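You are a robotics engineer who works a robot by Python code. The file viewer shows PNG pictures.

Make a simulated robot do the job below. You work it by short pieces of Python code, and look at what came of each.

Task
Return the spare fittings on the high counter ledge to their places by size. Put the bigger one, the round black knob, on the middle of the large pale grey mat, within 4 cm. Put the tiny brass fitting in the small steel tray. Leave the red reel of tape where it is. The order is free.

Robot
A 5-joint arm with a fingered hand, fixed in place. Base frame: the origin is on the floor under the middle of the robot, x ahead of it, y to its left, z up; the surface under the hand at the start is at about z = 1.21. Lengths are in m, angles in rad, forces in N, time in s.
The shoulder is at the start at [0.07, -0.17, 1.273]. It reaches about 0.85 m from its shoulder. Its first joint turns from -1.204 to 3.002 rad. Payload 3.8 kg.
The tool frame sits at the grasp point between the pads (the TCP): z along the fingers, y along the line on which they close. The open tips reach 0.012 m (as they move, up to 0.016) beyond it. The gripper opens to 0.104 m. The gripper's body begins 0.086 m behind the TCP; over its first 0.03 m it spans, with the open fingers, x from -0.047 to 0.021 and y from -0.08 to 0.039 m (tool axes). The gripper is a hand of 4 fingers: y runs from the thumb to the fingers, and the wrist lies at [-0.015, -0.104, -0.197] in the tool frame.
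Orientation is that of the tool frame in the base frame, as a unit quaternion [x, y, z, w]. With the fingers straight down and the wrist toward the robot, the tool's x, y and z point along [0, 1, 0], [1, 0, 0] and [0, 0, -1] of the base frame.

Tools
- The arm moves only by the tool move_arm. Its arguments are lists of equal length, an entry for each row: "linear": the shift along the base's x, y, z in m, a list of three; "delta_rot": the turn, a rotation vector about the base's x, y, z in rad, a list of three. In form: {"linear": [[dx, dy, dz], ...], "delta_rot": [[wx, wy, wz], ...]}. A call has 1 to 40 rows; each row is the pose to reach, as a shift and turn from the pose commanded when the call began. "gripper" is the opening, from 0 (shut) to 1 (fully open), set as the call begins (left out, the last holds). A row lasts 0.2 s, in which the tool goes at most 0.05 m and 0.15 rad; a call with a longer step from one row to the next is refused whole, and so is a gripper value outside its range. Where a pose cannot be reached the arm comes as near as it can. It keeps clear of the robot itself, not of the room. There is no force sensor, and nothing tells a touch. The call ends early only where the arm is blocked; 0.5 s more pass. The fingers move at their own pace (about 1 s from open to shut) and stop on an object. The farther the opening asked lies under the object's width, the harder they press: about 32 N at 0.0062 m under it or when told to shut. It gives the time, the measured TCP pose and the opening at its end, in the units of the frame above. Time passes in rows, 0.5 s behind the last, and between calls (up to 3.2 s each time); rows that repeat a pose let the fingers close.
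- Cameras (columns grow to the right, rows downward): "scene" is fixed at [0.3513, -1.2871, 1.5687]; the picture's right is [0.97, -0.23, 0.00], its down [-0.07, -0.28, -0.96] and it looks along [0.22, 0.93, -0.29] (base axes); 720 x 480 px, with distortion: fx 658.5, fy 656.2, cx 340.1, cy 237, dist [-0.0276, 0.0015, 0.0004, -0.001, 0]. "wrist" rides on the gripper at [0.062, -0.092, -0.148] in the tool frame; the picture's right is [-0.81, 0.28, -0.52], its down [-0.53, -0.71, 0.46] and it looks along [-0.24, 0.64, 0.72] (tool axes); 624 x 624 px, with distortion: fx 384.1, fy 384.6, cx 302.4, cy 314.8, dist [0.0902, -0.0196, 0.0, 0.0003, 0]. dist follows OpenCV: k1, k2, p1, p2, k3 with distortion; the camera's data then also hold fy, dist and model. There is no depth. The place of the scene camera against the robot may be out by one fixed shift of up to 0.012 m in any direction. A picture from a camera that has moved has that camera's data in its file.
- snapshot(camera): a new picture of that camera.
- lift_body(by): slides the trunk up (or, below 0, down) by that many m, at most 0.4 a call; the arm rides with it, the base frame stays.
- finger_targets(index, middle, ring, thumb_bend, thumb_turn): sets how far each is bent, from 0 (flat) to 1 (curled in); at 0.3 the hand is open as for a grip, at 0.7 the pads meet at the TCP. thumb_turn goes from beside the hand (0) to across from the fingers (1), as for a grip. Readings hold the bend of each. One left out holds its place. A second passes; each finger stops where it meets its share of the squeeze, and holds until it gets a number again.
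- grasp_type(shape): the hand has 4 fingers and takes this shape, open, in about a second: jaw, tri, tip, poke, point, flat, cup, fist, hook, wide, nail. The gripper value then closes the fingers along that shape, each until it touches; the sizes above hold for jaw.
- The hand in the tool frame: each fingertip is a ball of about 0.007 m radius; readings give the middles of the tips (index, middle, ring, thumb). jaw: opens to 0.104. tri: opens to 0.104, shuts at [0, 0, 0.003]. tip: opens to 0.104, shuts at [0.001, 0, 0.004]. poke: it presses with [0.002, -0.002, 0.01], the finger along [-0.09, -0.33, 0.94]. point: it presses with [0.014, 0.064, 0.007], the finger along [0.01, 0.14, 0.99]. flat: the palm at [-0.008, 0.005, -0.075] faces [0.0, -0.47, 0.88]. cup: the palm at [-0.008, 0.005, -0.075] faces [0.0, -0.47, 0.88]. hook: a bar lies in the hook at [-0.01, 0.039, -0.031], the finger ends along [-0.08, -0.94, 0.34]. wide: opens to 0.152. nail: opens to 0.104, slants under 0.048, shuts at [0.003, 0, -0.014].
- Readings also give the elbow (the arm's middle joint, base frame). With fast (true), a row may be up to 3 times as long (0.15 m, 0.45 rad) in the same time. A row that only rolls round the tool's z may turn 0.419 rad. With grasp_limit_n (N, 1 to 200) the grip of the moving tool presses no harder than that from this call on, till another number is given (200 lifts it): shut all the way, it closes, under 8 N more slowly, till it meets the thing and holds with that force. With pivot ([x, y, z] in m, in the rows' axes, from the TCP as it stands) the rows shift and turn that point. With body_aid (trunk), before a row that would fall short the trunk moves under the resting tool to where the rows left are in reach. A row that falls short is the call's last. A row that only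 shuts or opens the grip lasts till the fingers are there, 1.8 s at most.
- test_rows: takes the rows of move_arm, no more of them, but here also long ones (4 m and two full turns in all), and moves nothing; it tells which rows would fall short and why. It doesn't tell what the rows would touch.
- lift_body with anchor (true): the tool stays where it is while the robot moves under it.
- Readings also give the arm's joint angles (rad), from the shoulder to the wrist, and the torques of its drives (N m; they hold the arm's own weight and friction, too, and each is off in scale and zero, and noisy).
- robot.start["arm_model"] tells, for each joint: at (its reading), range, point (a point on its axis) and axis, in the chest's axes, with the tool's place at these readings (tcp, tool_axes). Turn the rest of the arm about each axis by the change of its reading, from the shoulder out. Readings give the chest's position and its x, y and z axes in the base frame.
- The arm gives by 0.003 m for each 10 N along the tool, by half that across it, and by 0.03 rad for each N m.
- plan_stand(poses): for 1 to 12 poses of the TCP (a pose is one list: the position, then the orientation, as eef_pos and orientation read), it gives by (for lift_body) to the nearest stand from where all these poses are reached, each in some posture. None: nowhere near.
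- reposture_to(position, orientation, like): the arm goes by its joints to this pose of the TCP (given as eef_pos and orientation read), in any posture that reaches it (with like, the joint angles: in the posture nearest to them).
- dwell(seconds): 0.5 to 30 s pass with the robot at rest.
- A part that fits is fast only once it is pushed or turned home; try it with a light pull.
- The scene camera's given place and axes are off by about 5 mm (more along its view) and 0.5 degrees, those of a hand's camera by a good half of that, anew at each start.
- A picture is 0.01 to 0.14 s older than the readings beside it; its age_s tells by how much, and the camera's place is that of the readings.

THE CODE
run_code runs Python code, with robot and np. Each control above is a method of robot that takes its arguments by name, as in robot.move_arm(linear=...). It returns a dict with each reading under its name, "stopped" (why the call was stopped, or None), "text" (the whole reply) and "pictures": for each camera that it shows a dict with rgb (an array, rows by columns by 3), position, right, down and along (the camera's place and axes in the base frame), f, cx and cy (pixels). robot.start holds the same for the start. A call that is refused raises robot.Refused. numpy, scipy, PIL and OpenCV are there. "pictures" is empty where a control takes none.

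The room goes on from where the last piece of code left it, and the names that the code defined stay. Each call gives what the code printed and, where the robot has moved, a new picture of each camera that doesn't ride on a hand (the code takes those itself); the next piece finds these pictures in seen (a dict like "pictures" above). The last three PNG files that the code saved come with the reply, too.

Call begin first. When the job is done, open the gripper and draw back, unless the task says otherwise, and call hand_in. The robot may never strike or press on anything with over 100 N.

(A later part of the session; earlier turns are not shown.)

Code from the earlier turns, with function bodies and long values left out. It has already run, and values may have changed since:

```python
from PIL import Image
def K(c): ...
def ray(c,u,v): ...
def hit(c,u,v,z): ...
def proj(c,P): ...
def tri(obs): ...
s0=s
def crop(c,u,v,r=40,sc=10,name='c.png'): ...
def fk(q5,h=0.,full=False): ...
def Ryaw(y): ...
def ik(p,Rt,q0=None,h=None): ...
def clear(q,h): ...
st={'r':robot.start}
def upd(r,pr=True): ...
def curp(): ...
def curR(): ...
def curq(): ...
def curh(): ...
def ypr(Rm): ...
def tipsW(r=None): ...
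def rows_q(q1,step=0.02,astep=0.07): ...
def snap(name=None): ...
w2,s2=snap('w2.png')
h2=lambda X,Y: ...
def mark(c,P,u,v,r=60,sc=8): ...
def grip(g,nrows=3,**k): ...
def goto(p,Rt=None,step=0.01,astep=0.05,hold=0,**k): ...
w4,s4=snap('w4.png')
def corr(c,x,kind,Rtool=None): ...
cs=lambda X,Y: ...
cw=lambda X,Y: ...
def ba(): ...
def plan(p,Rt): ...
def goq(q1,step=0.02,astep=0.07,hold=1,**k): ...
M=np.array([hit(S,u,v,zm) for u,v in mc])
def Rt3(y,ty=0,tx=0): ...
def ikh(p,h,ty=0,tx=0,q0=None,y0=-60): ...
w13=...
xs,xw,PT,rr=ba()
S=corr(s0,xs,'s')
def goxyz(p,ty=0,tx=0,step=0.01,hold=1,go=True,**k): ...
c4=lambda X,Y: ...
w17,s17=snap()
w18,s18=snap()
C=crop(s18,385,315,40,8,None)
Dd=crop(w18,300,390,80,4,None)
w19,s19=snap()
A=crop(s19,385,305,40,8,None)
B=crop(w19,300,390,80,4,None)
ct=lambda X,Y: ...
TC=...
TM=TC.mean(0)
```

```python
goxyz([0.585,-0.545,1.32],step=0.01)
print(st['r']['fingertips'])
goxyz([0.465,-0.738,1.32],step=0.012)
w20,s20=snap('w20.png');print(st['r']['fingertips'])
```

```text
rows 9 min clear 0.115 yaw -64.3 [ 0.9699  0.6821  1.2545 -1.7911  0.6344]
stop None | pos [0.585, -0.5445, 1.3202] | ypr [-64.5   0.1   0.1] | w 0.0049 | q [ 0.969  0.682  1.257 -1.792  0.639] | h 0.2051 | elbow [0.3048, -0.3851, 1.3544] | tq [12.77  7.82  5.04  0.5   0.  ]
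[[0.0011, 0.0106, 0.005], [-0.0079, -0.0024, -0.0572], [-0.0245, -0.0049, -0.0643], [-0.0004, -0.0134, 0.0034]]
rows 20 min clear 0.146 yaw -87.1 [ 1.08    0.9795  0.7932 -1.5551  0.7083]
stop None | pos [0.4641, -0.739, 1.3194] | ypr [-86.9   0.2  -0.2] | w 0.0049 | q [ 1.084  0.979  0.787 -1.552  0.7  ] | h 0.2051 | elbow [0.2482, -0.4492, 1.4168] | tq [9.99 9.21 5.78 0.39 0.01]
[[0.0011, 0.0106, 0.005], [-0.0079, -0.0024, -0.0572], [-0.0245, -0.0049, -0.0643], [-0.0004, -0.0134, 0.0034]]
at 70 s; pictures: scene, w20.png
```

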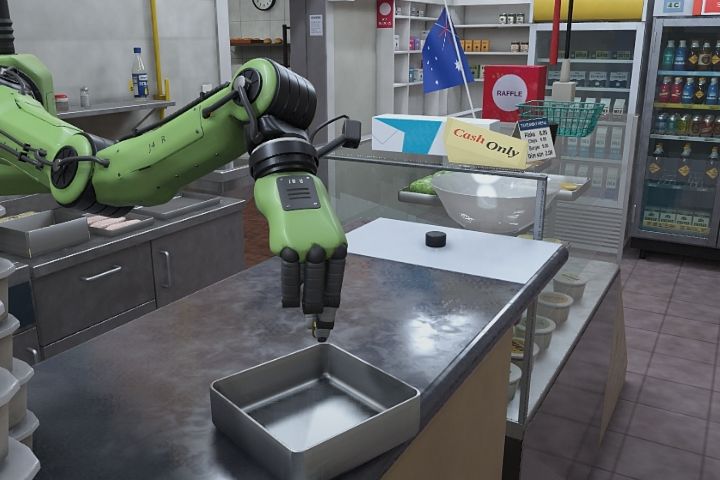

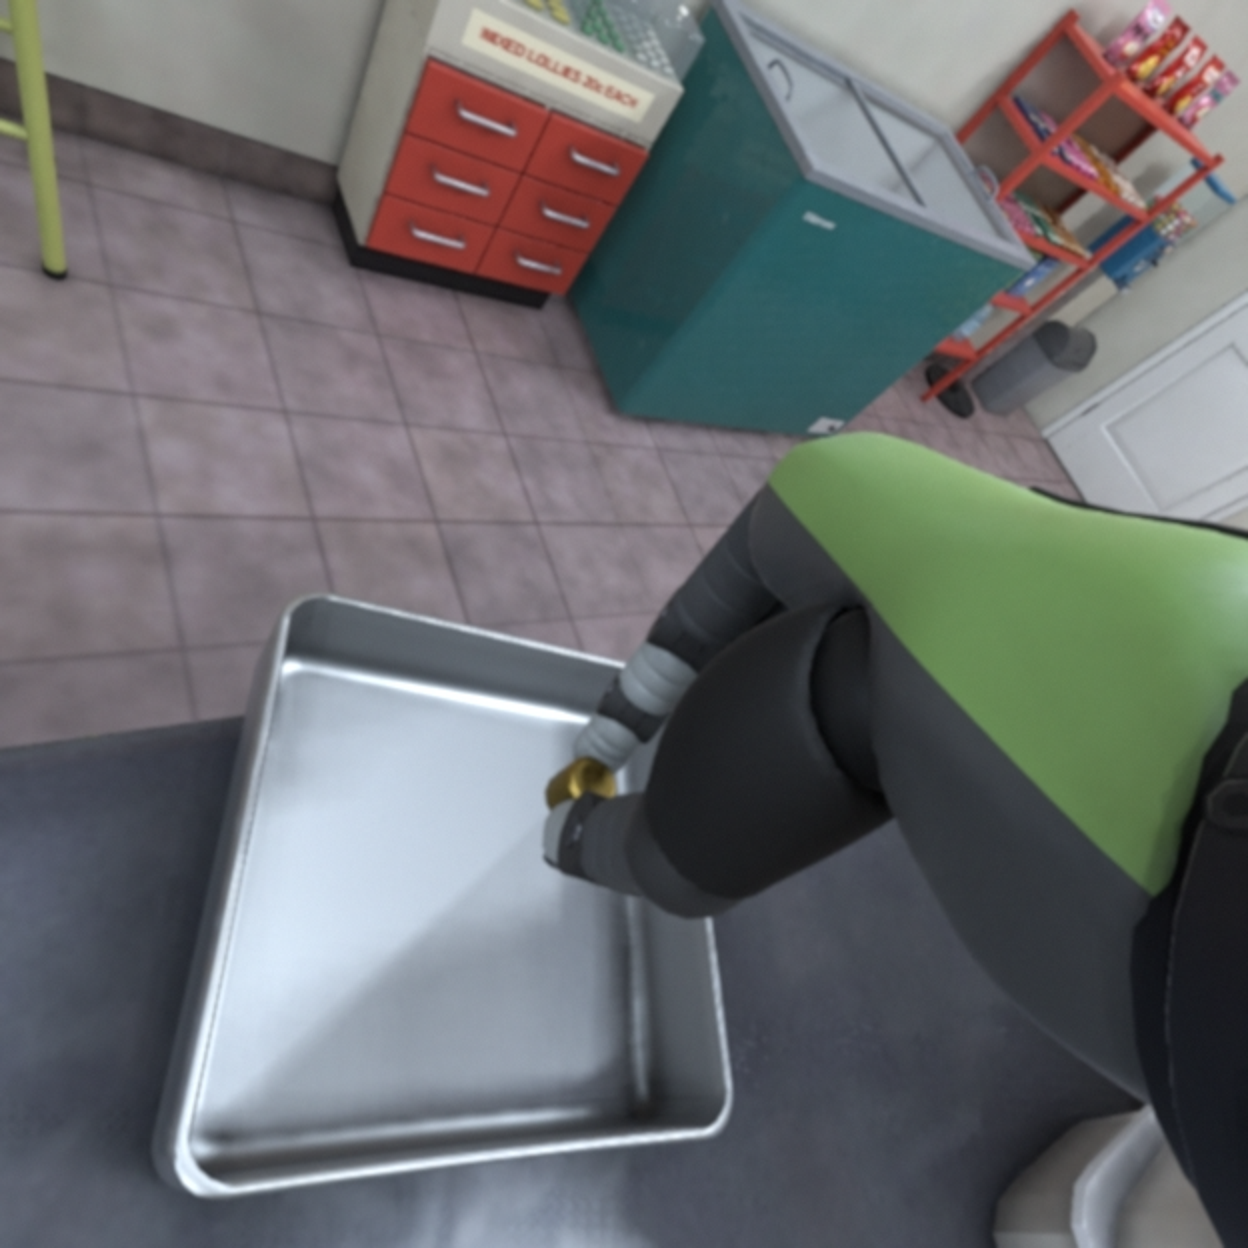

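```python
upd(robot.lift_body(by=1.27-curp()[2]))
upd(robot.lift_body(by=1.236-curp()[2]))
w21,s21=snap('w21.png');crop(s21,315,390,90,5,'a.png');print(st['r']['fingertips'])
```

```text
stop None | pos [0.4651, -0.7374, 1.2706] | ypr [-86.9   0.1  -0.2] | w 0.0049 | q [ 1.079  0.977  0.785 -1.546  0.703] | h 0.1589 | elbow [0.2517, -0.4488, 1.3724] | tq [9.97 8.6  5.13 0.53 0.04]
stop None | pos [0.4647, -0.738, 1.2356] | ypr [-86.9   0.1  -0.1] | w 0.0049 | q [ 1.082  0.979  0.787 -1.55   0.702] | h 0.1218 | elbow [0.2498, -0.451, 1.3342] | tq [9.93 8.58 5.12 0.51 0.03]
[[0.0011, 0.0106, 0.005], [-0.0079, -0.0024, -0.0572], [-0.0245, -0.0049, -0.0643], [-0.0004, -0.0134, 0.0034]]
at 73 s; pictures: scene, w21.png, a.png
```

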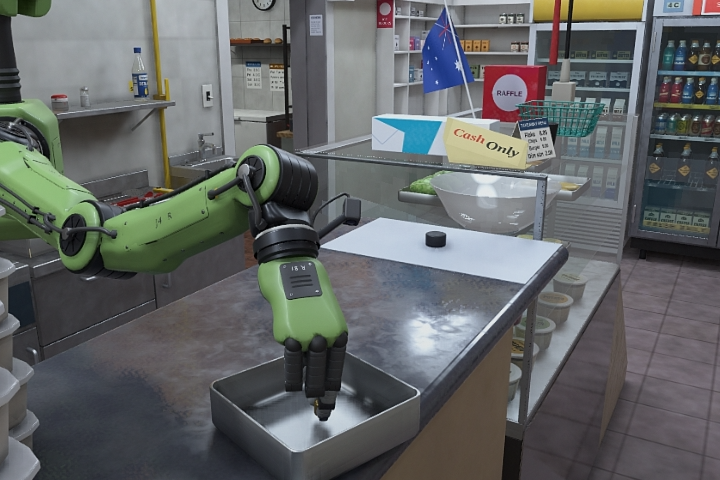

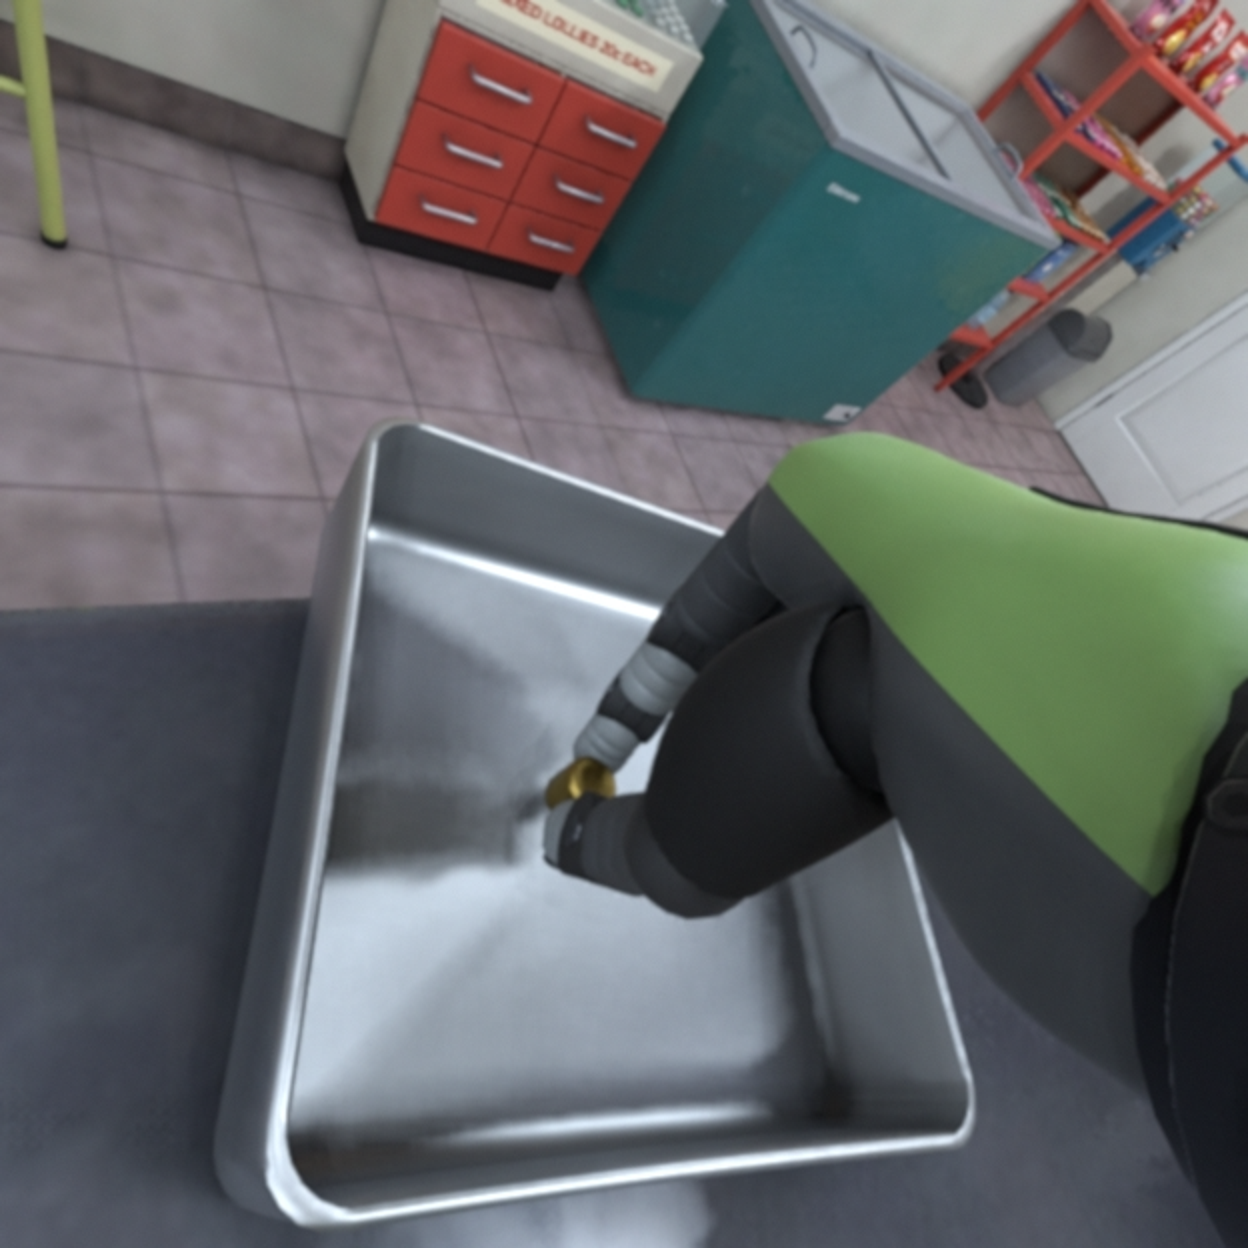

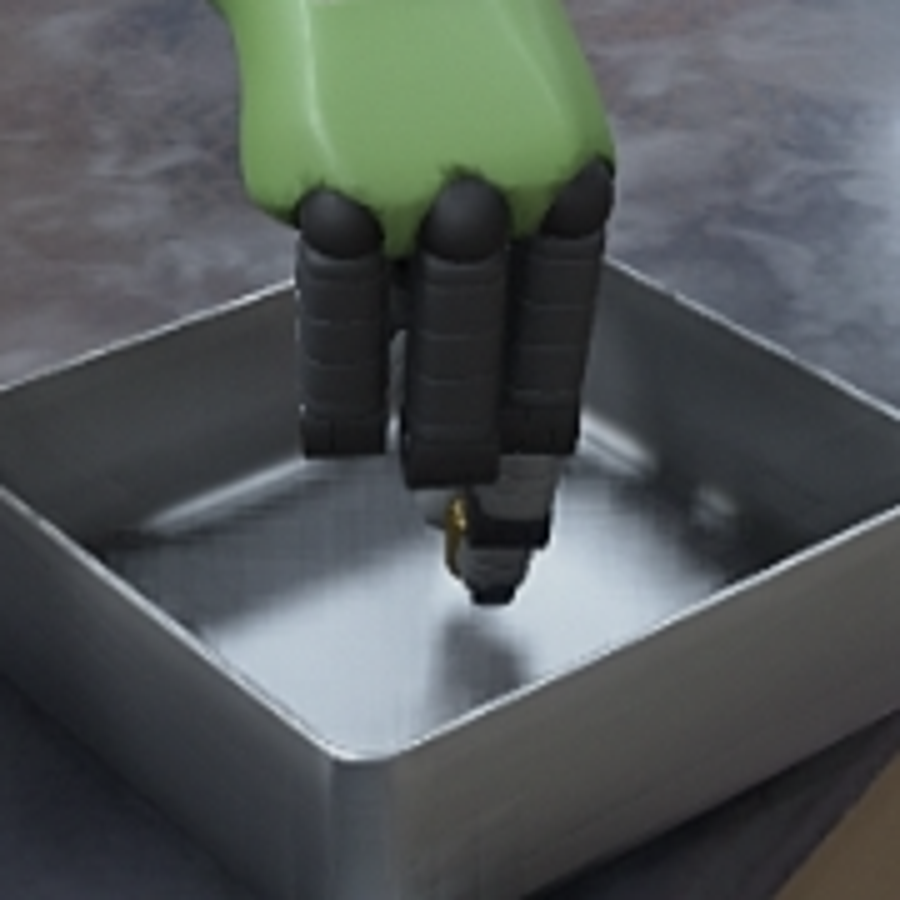

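```python
upd(robot.lift_body(by=-0.006))
upd(robot.lift_body(by=-0.002))
upd(robot.lift_body(by=-0.0015))
w22,s22=snap()
A=crop(s22,322,410,40,8,None);B=crop(w22,300,390,80,4,None)
Image.fromarray(np.hstack([A,B])).save('a.png');print(st['r']['fingertips'])
```

```text
stop None | pos [0.4645, -0.7385, 1.2291] | ypr [-86.8   0.1  -0.1] | w 0.0049 | q [ 1.084  0.979  0.787 -1.55   0.7  ] | h 0.1154 | elbow [0.2493, -0.4543, 1.327] | tq [10.83  9.25  5.26  0.47 -0.06]
stop None | pos [0.4656, -0.738, 1.227] | ypr [-86.9   0.1  -0.2] | w 0.0049 | q [ 1.079  0.977  0.784 -1.546  0.703] | h 0.1155 | elbow [0.25, -0.4498, 1.3267] | tq [10.57  8.57  5.74  0.42  0.02]
stop None | pos [0.4653, -0.738, 1.2274] | ypr [-86.7   0.    0. ] | w 0.0049 | q [ 1.082  0.979  0.792 -1.553  0.702] | h 0.112 | elbow [0.2525, -0.4502, 1.3235] | tq [10.23  9.08  4.89  0.43 -0.02]
[[0.0011, 0.0106, 0.005], [-0.0079, -0.0024, -0.0572], [-0.0245, -0.0049, -0.0643], [-0.0004, -0.0134, 0.0034]]
at 75 s; pictures: scene, a.png
```

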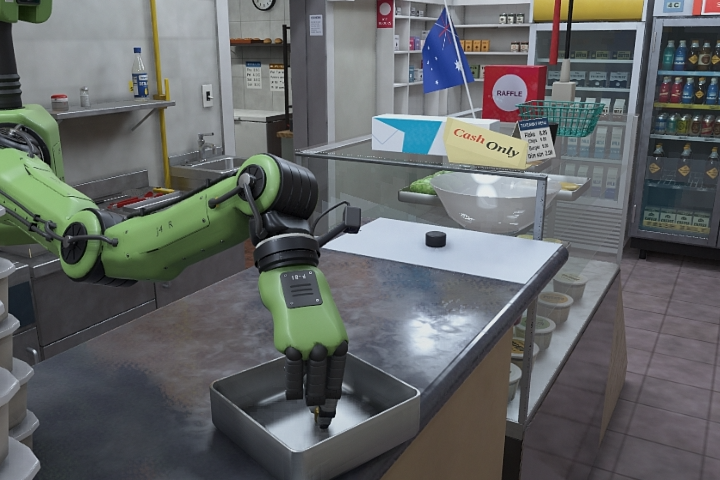

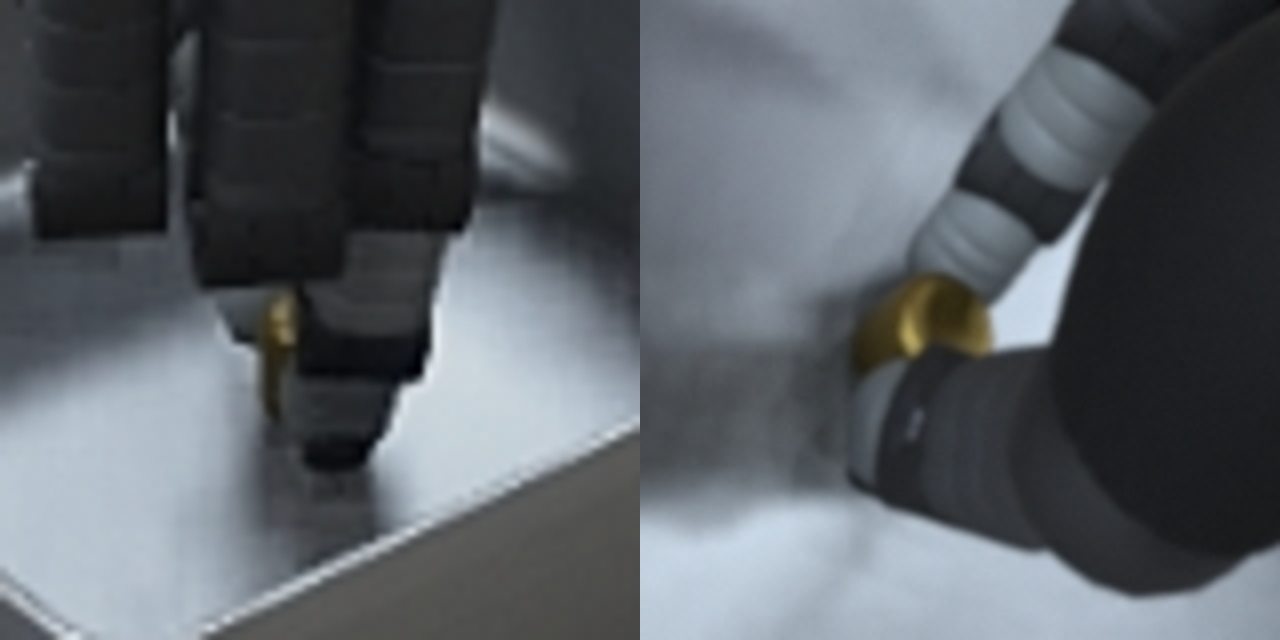

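```python
upd(robot.lift_body(by=-0.001))
grip(0.2,4);grip(0.32,3)
w23,s23=snap()
A=crop(s23,322,410,40,8,None);B=crop(w23,300,390,80,4,None)
Image.fromarray(np.hstack([A,B])).save('a.png')
```

```text
stop None | pos [0.4652, -0.7381, 1.2269] | ypr [-86.7   0.    0. ] | w 0.0049 | q [ 1.082  0.979  0.789 -1.552  0.702] | h 0.1122 | elbow [0.2525, -0.4502, 1.3235] | tq [ 8.92  8.79  4.86  0.07 -0.04]
0.2 w 0.0219 tips [[0.0003, 0.0172, 0.0039], [-0.0089, -0.003, -0.0478], [-0.0245, -0.007, -0.0554], [0.0, -0.019, 0.0025]] [0.61, 0.93, 0.95, 0.62, 1.0] [0.4648, -0.7388, 1.2273]
0.32 w 0.0297 tips [[0.0014, 0.0197, 0.0036], [-0.0077, -0.0031, -0.0503], [-0.0243, -0.0074, -0.0577], [0.0002, -0.019, 0.002]] [0.61, 0.95, 0.97, 0.6, 1.0] [0.4646, -0.7389, 1.2265]
at 80 s; pictures: scene, a.png
```

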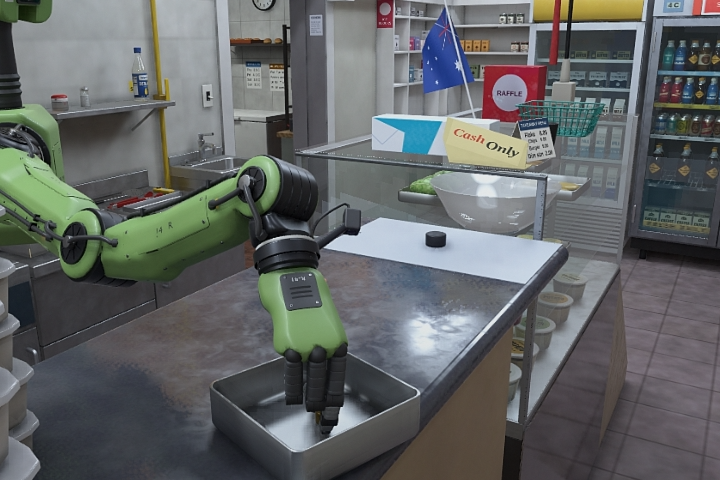

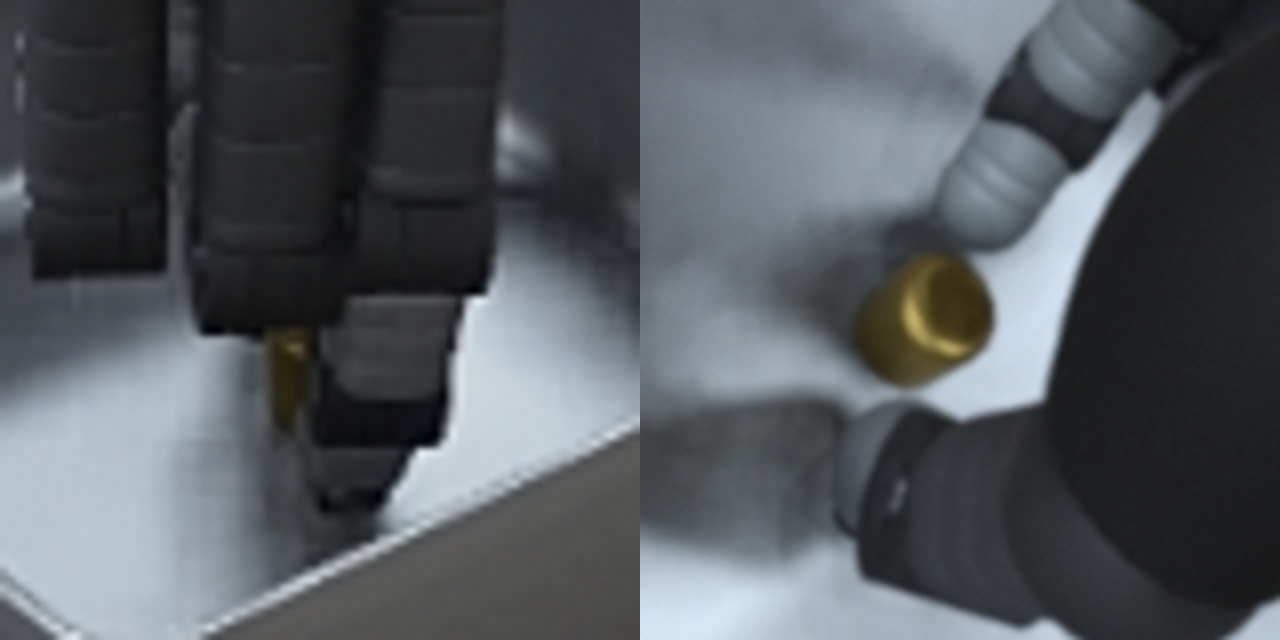

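```python
upd(robot.lift_body(by=0.02))
upd(robot.lift_body(by=0.075))
w24,s24=snap('w24.png');crop(s24,315,390,90,5,'a.png');
```

```text
stop None | pos [0.4641, -0.7389, 1.2444] | ypr [-86.7   0.    0. ] | w 0.034 | q [ 1.082  0.979  0.789 -1.548  0.702] | h 0.1286 | elbow [0.2523, -0.4513, 1.3404] | tq [10.6   9.55  5.79  0.34 -0.04]
stop None | pos [0.4662, -0.7388, 1.3193] | ypr [-86.7  -0.1  -0. ] | w 0.0339 | q [ 1.08   0.979  0.785 -1.545  0.702] | h 0.2056 | elbow [0.2504, -0.4516, 1.418] | tq [10.82  9.63  5.73  0.33 -0.06]
at 82 s; pictures: scene, w24.png, a.png
```

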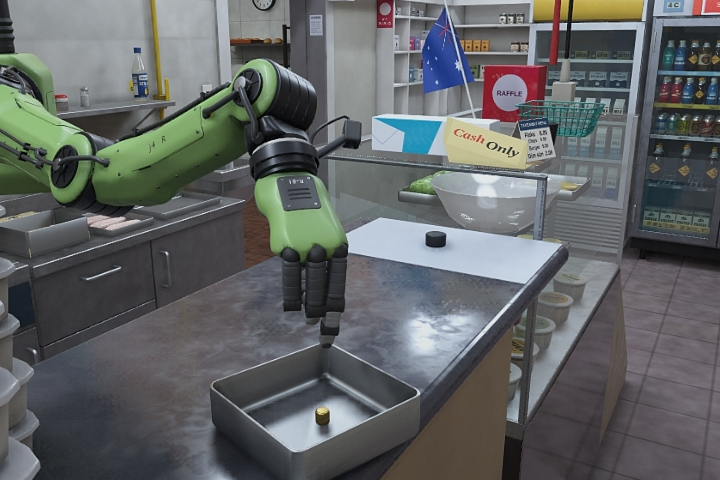

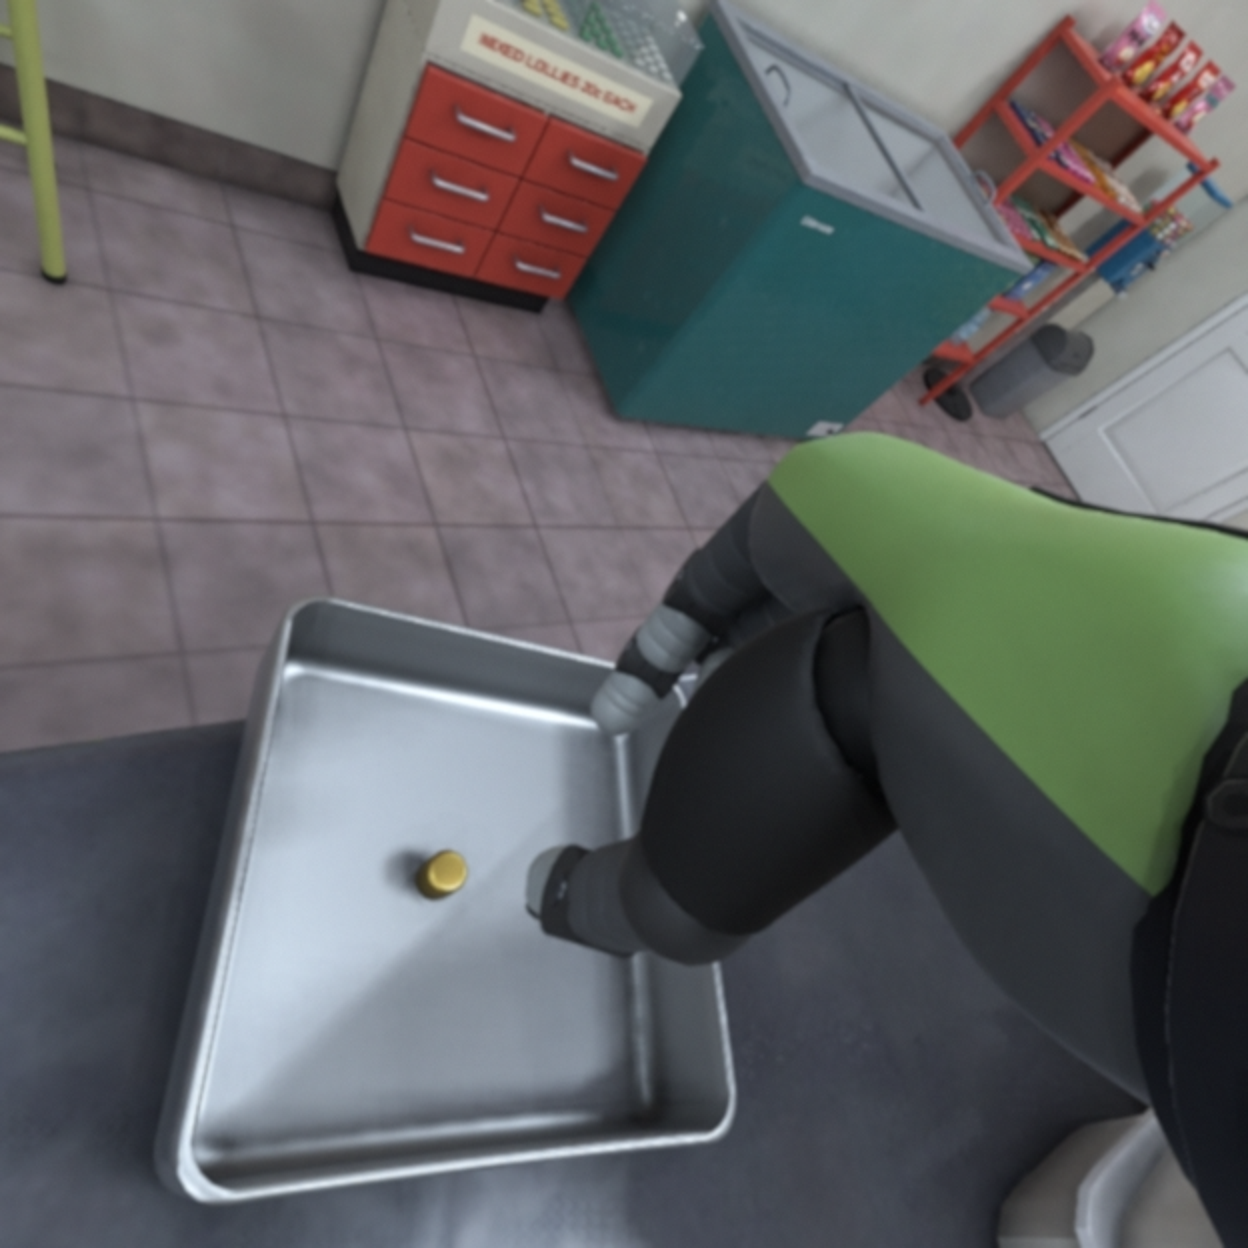

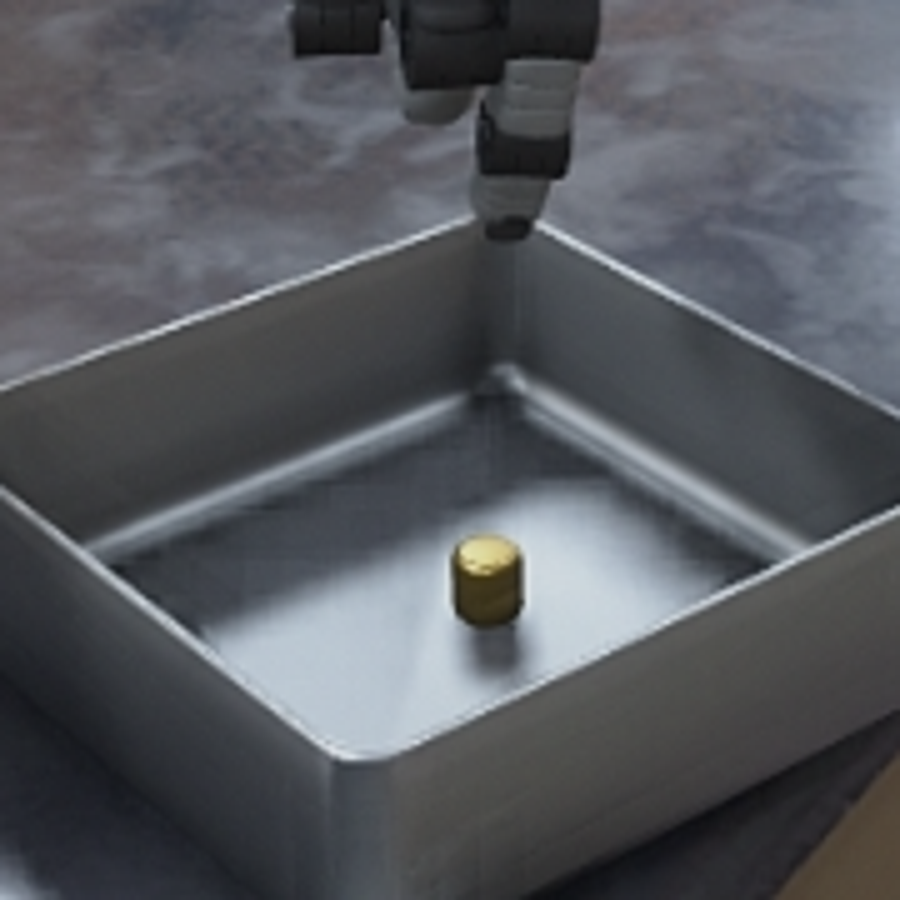

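```python
q,y,er=ikh(np.array([0.50,-0.60,1.47]),curh(),0,0,np.array([1.4,0.8,1.0,-1.8,0.2]),-50);print(q,y,er)
L,D=rows_q(q,0.02,0.06);P=curp()+np.array(L);print(P[:,2].min(),len(L))
t=robot.test_rows(linear=L,delta_rot=D);print(t['text'])
if 'every row is in reach' in t['text'] and P[:,2].min()>1.31:
    upd(robot.move_arm(linear=L+[L[-1]],delta_rot=D+[D[-1]]))
    upd(robot.grasp_type(shape='jaw'));grip(1.0)
    upd(robot.dwell(seconds=2))
w25,s25=snap('w25.png')
Image.fromarray(np.vstack([s0['rgb'],s25['rgb']])).resize((1080,1440),Image.LANCZOS).save('cmp.png')
kn=hit(S,435.5,233.5,1.2335);print('knob',kn,'mat mid',M.mean(0),np.linalg.norm((kn-M.mean(0))[:2]))
```

```text
[ 1.272   0.8481  1.2498 -2.0071  0.3728] -64.63413039059402 0.0015927369097555493
1.3330813302838194 11
every row is in reach
fingertips at the last pose, as now bent (base frame): [[0.512, -0.622, 1.467], [0.492, -0.601, 1.518], [0.477, -0.605, 1.527], [0.492, -0.578, 1.468]]
stop None | pos [0.5029, -0.5992, 1.4719] | ypr [-64.8  -0.1   0.1] | w 0.0339 | q [ 1.272  0.848  1.255 -2.009  0.377] | h 0.2052 | elbow [0.2935, -0.4244, 1.4431] | tq [12.03  4.57  3.82  0.61 -0.06]
stop None | pos [0.5032, -0.601, 1.4701] | ypr [-64.7  -0.1   0.2] | w 0.0937 | q [ 1.274  0.846  1.25  -2.007  0.377] | h 0.2053 | elbow [0.2923, -0.4249, 1.4419] | tq [11.84  4.85  4.26  0.57 -0.03]
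1.0 w 0.0989 tips [[0.0065, 0.0587, 0.0029], [-0.0106, 0.0592, 0.0041], [-0.0271, 0.06, -0.0004], [0.0001, -0.0598, 0.0023]] [0.31, 0.3, 0.3, 0.34, 0.97] [0.5016, -0.5992, 1.4702]
stop None | pos [0.5015, -0.5992, 1.4704] | ypr [-64.8  -0.    0.2] | w 0.0989 | q [ 1.274  0.848  1.255 -2.012  0.377] | h 0.2053 | elbow [0.2923, -0.4249, 1.4419] | tq [11.73  4.93  4.19  0.56 -0.03]
knob [ 0.7912 -0.2123  1.2335] mat mid [ 0.7992 -0.2184  1.2129] 0.010102784886410152
at 89 s; pictures: scene, w25.png, cmp.png
```

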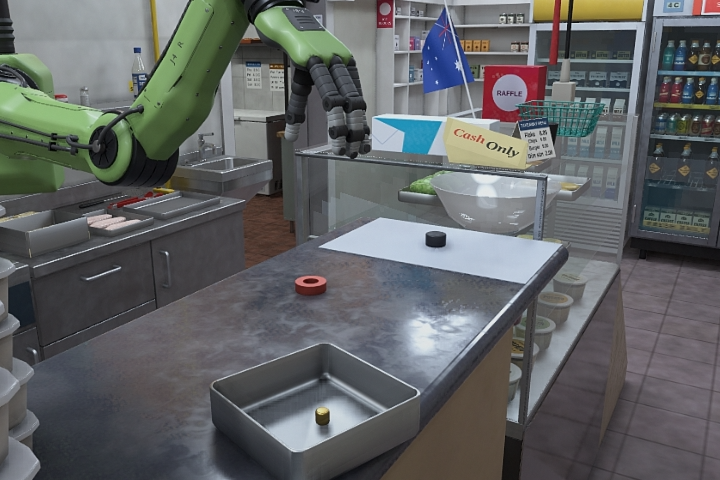

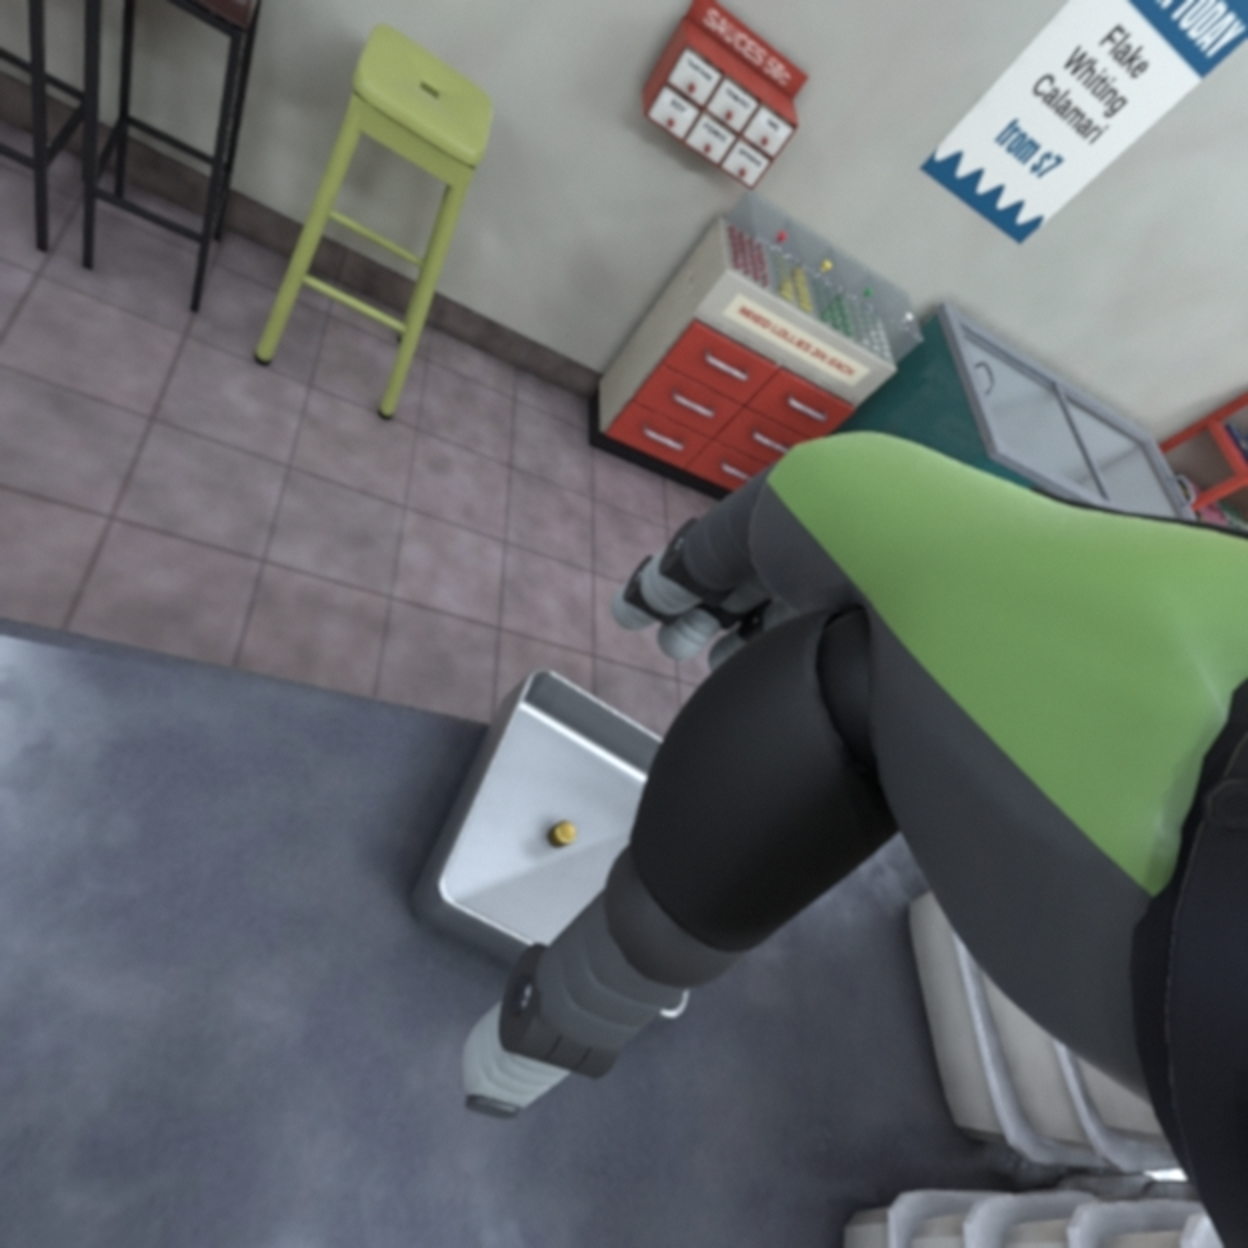

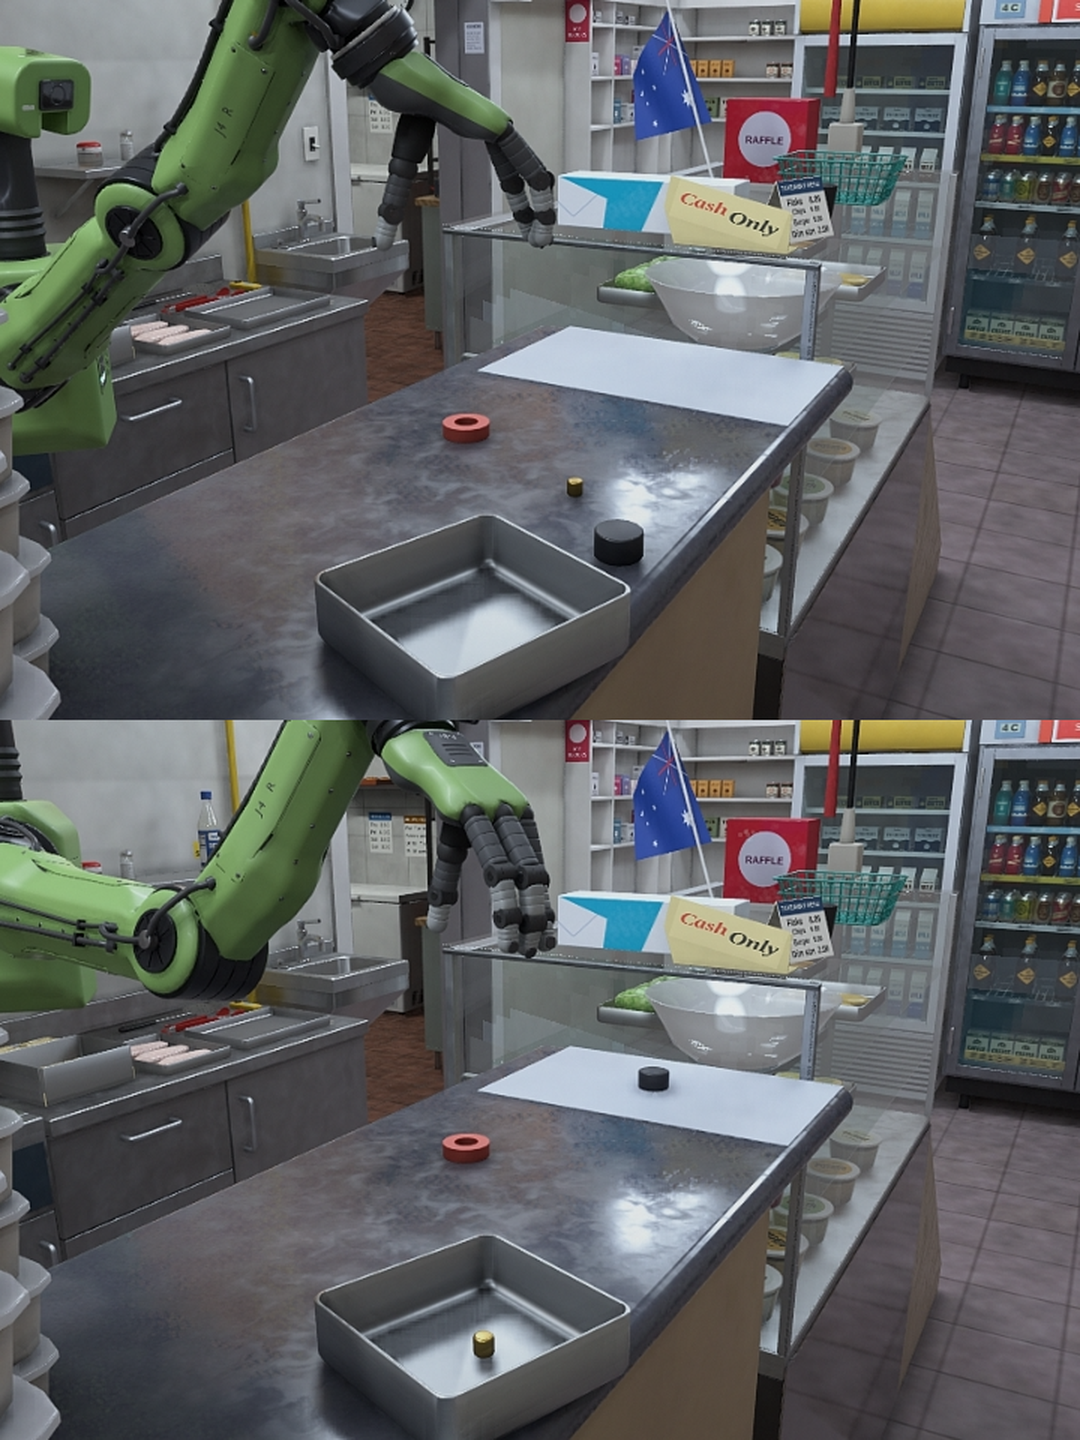

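Request:
hand_in()

```text
Handed in.
```

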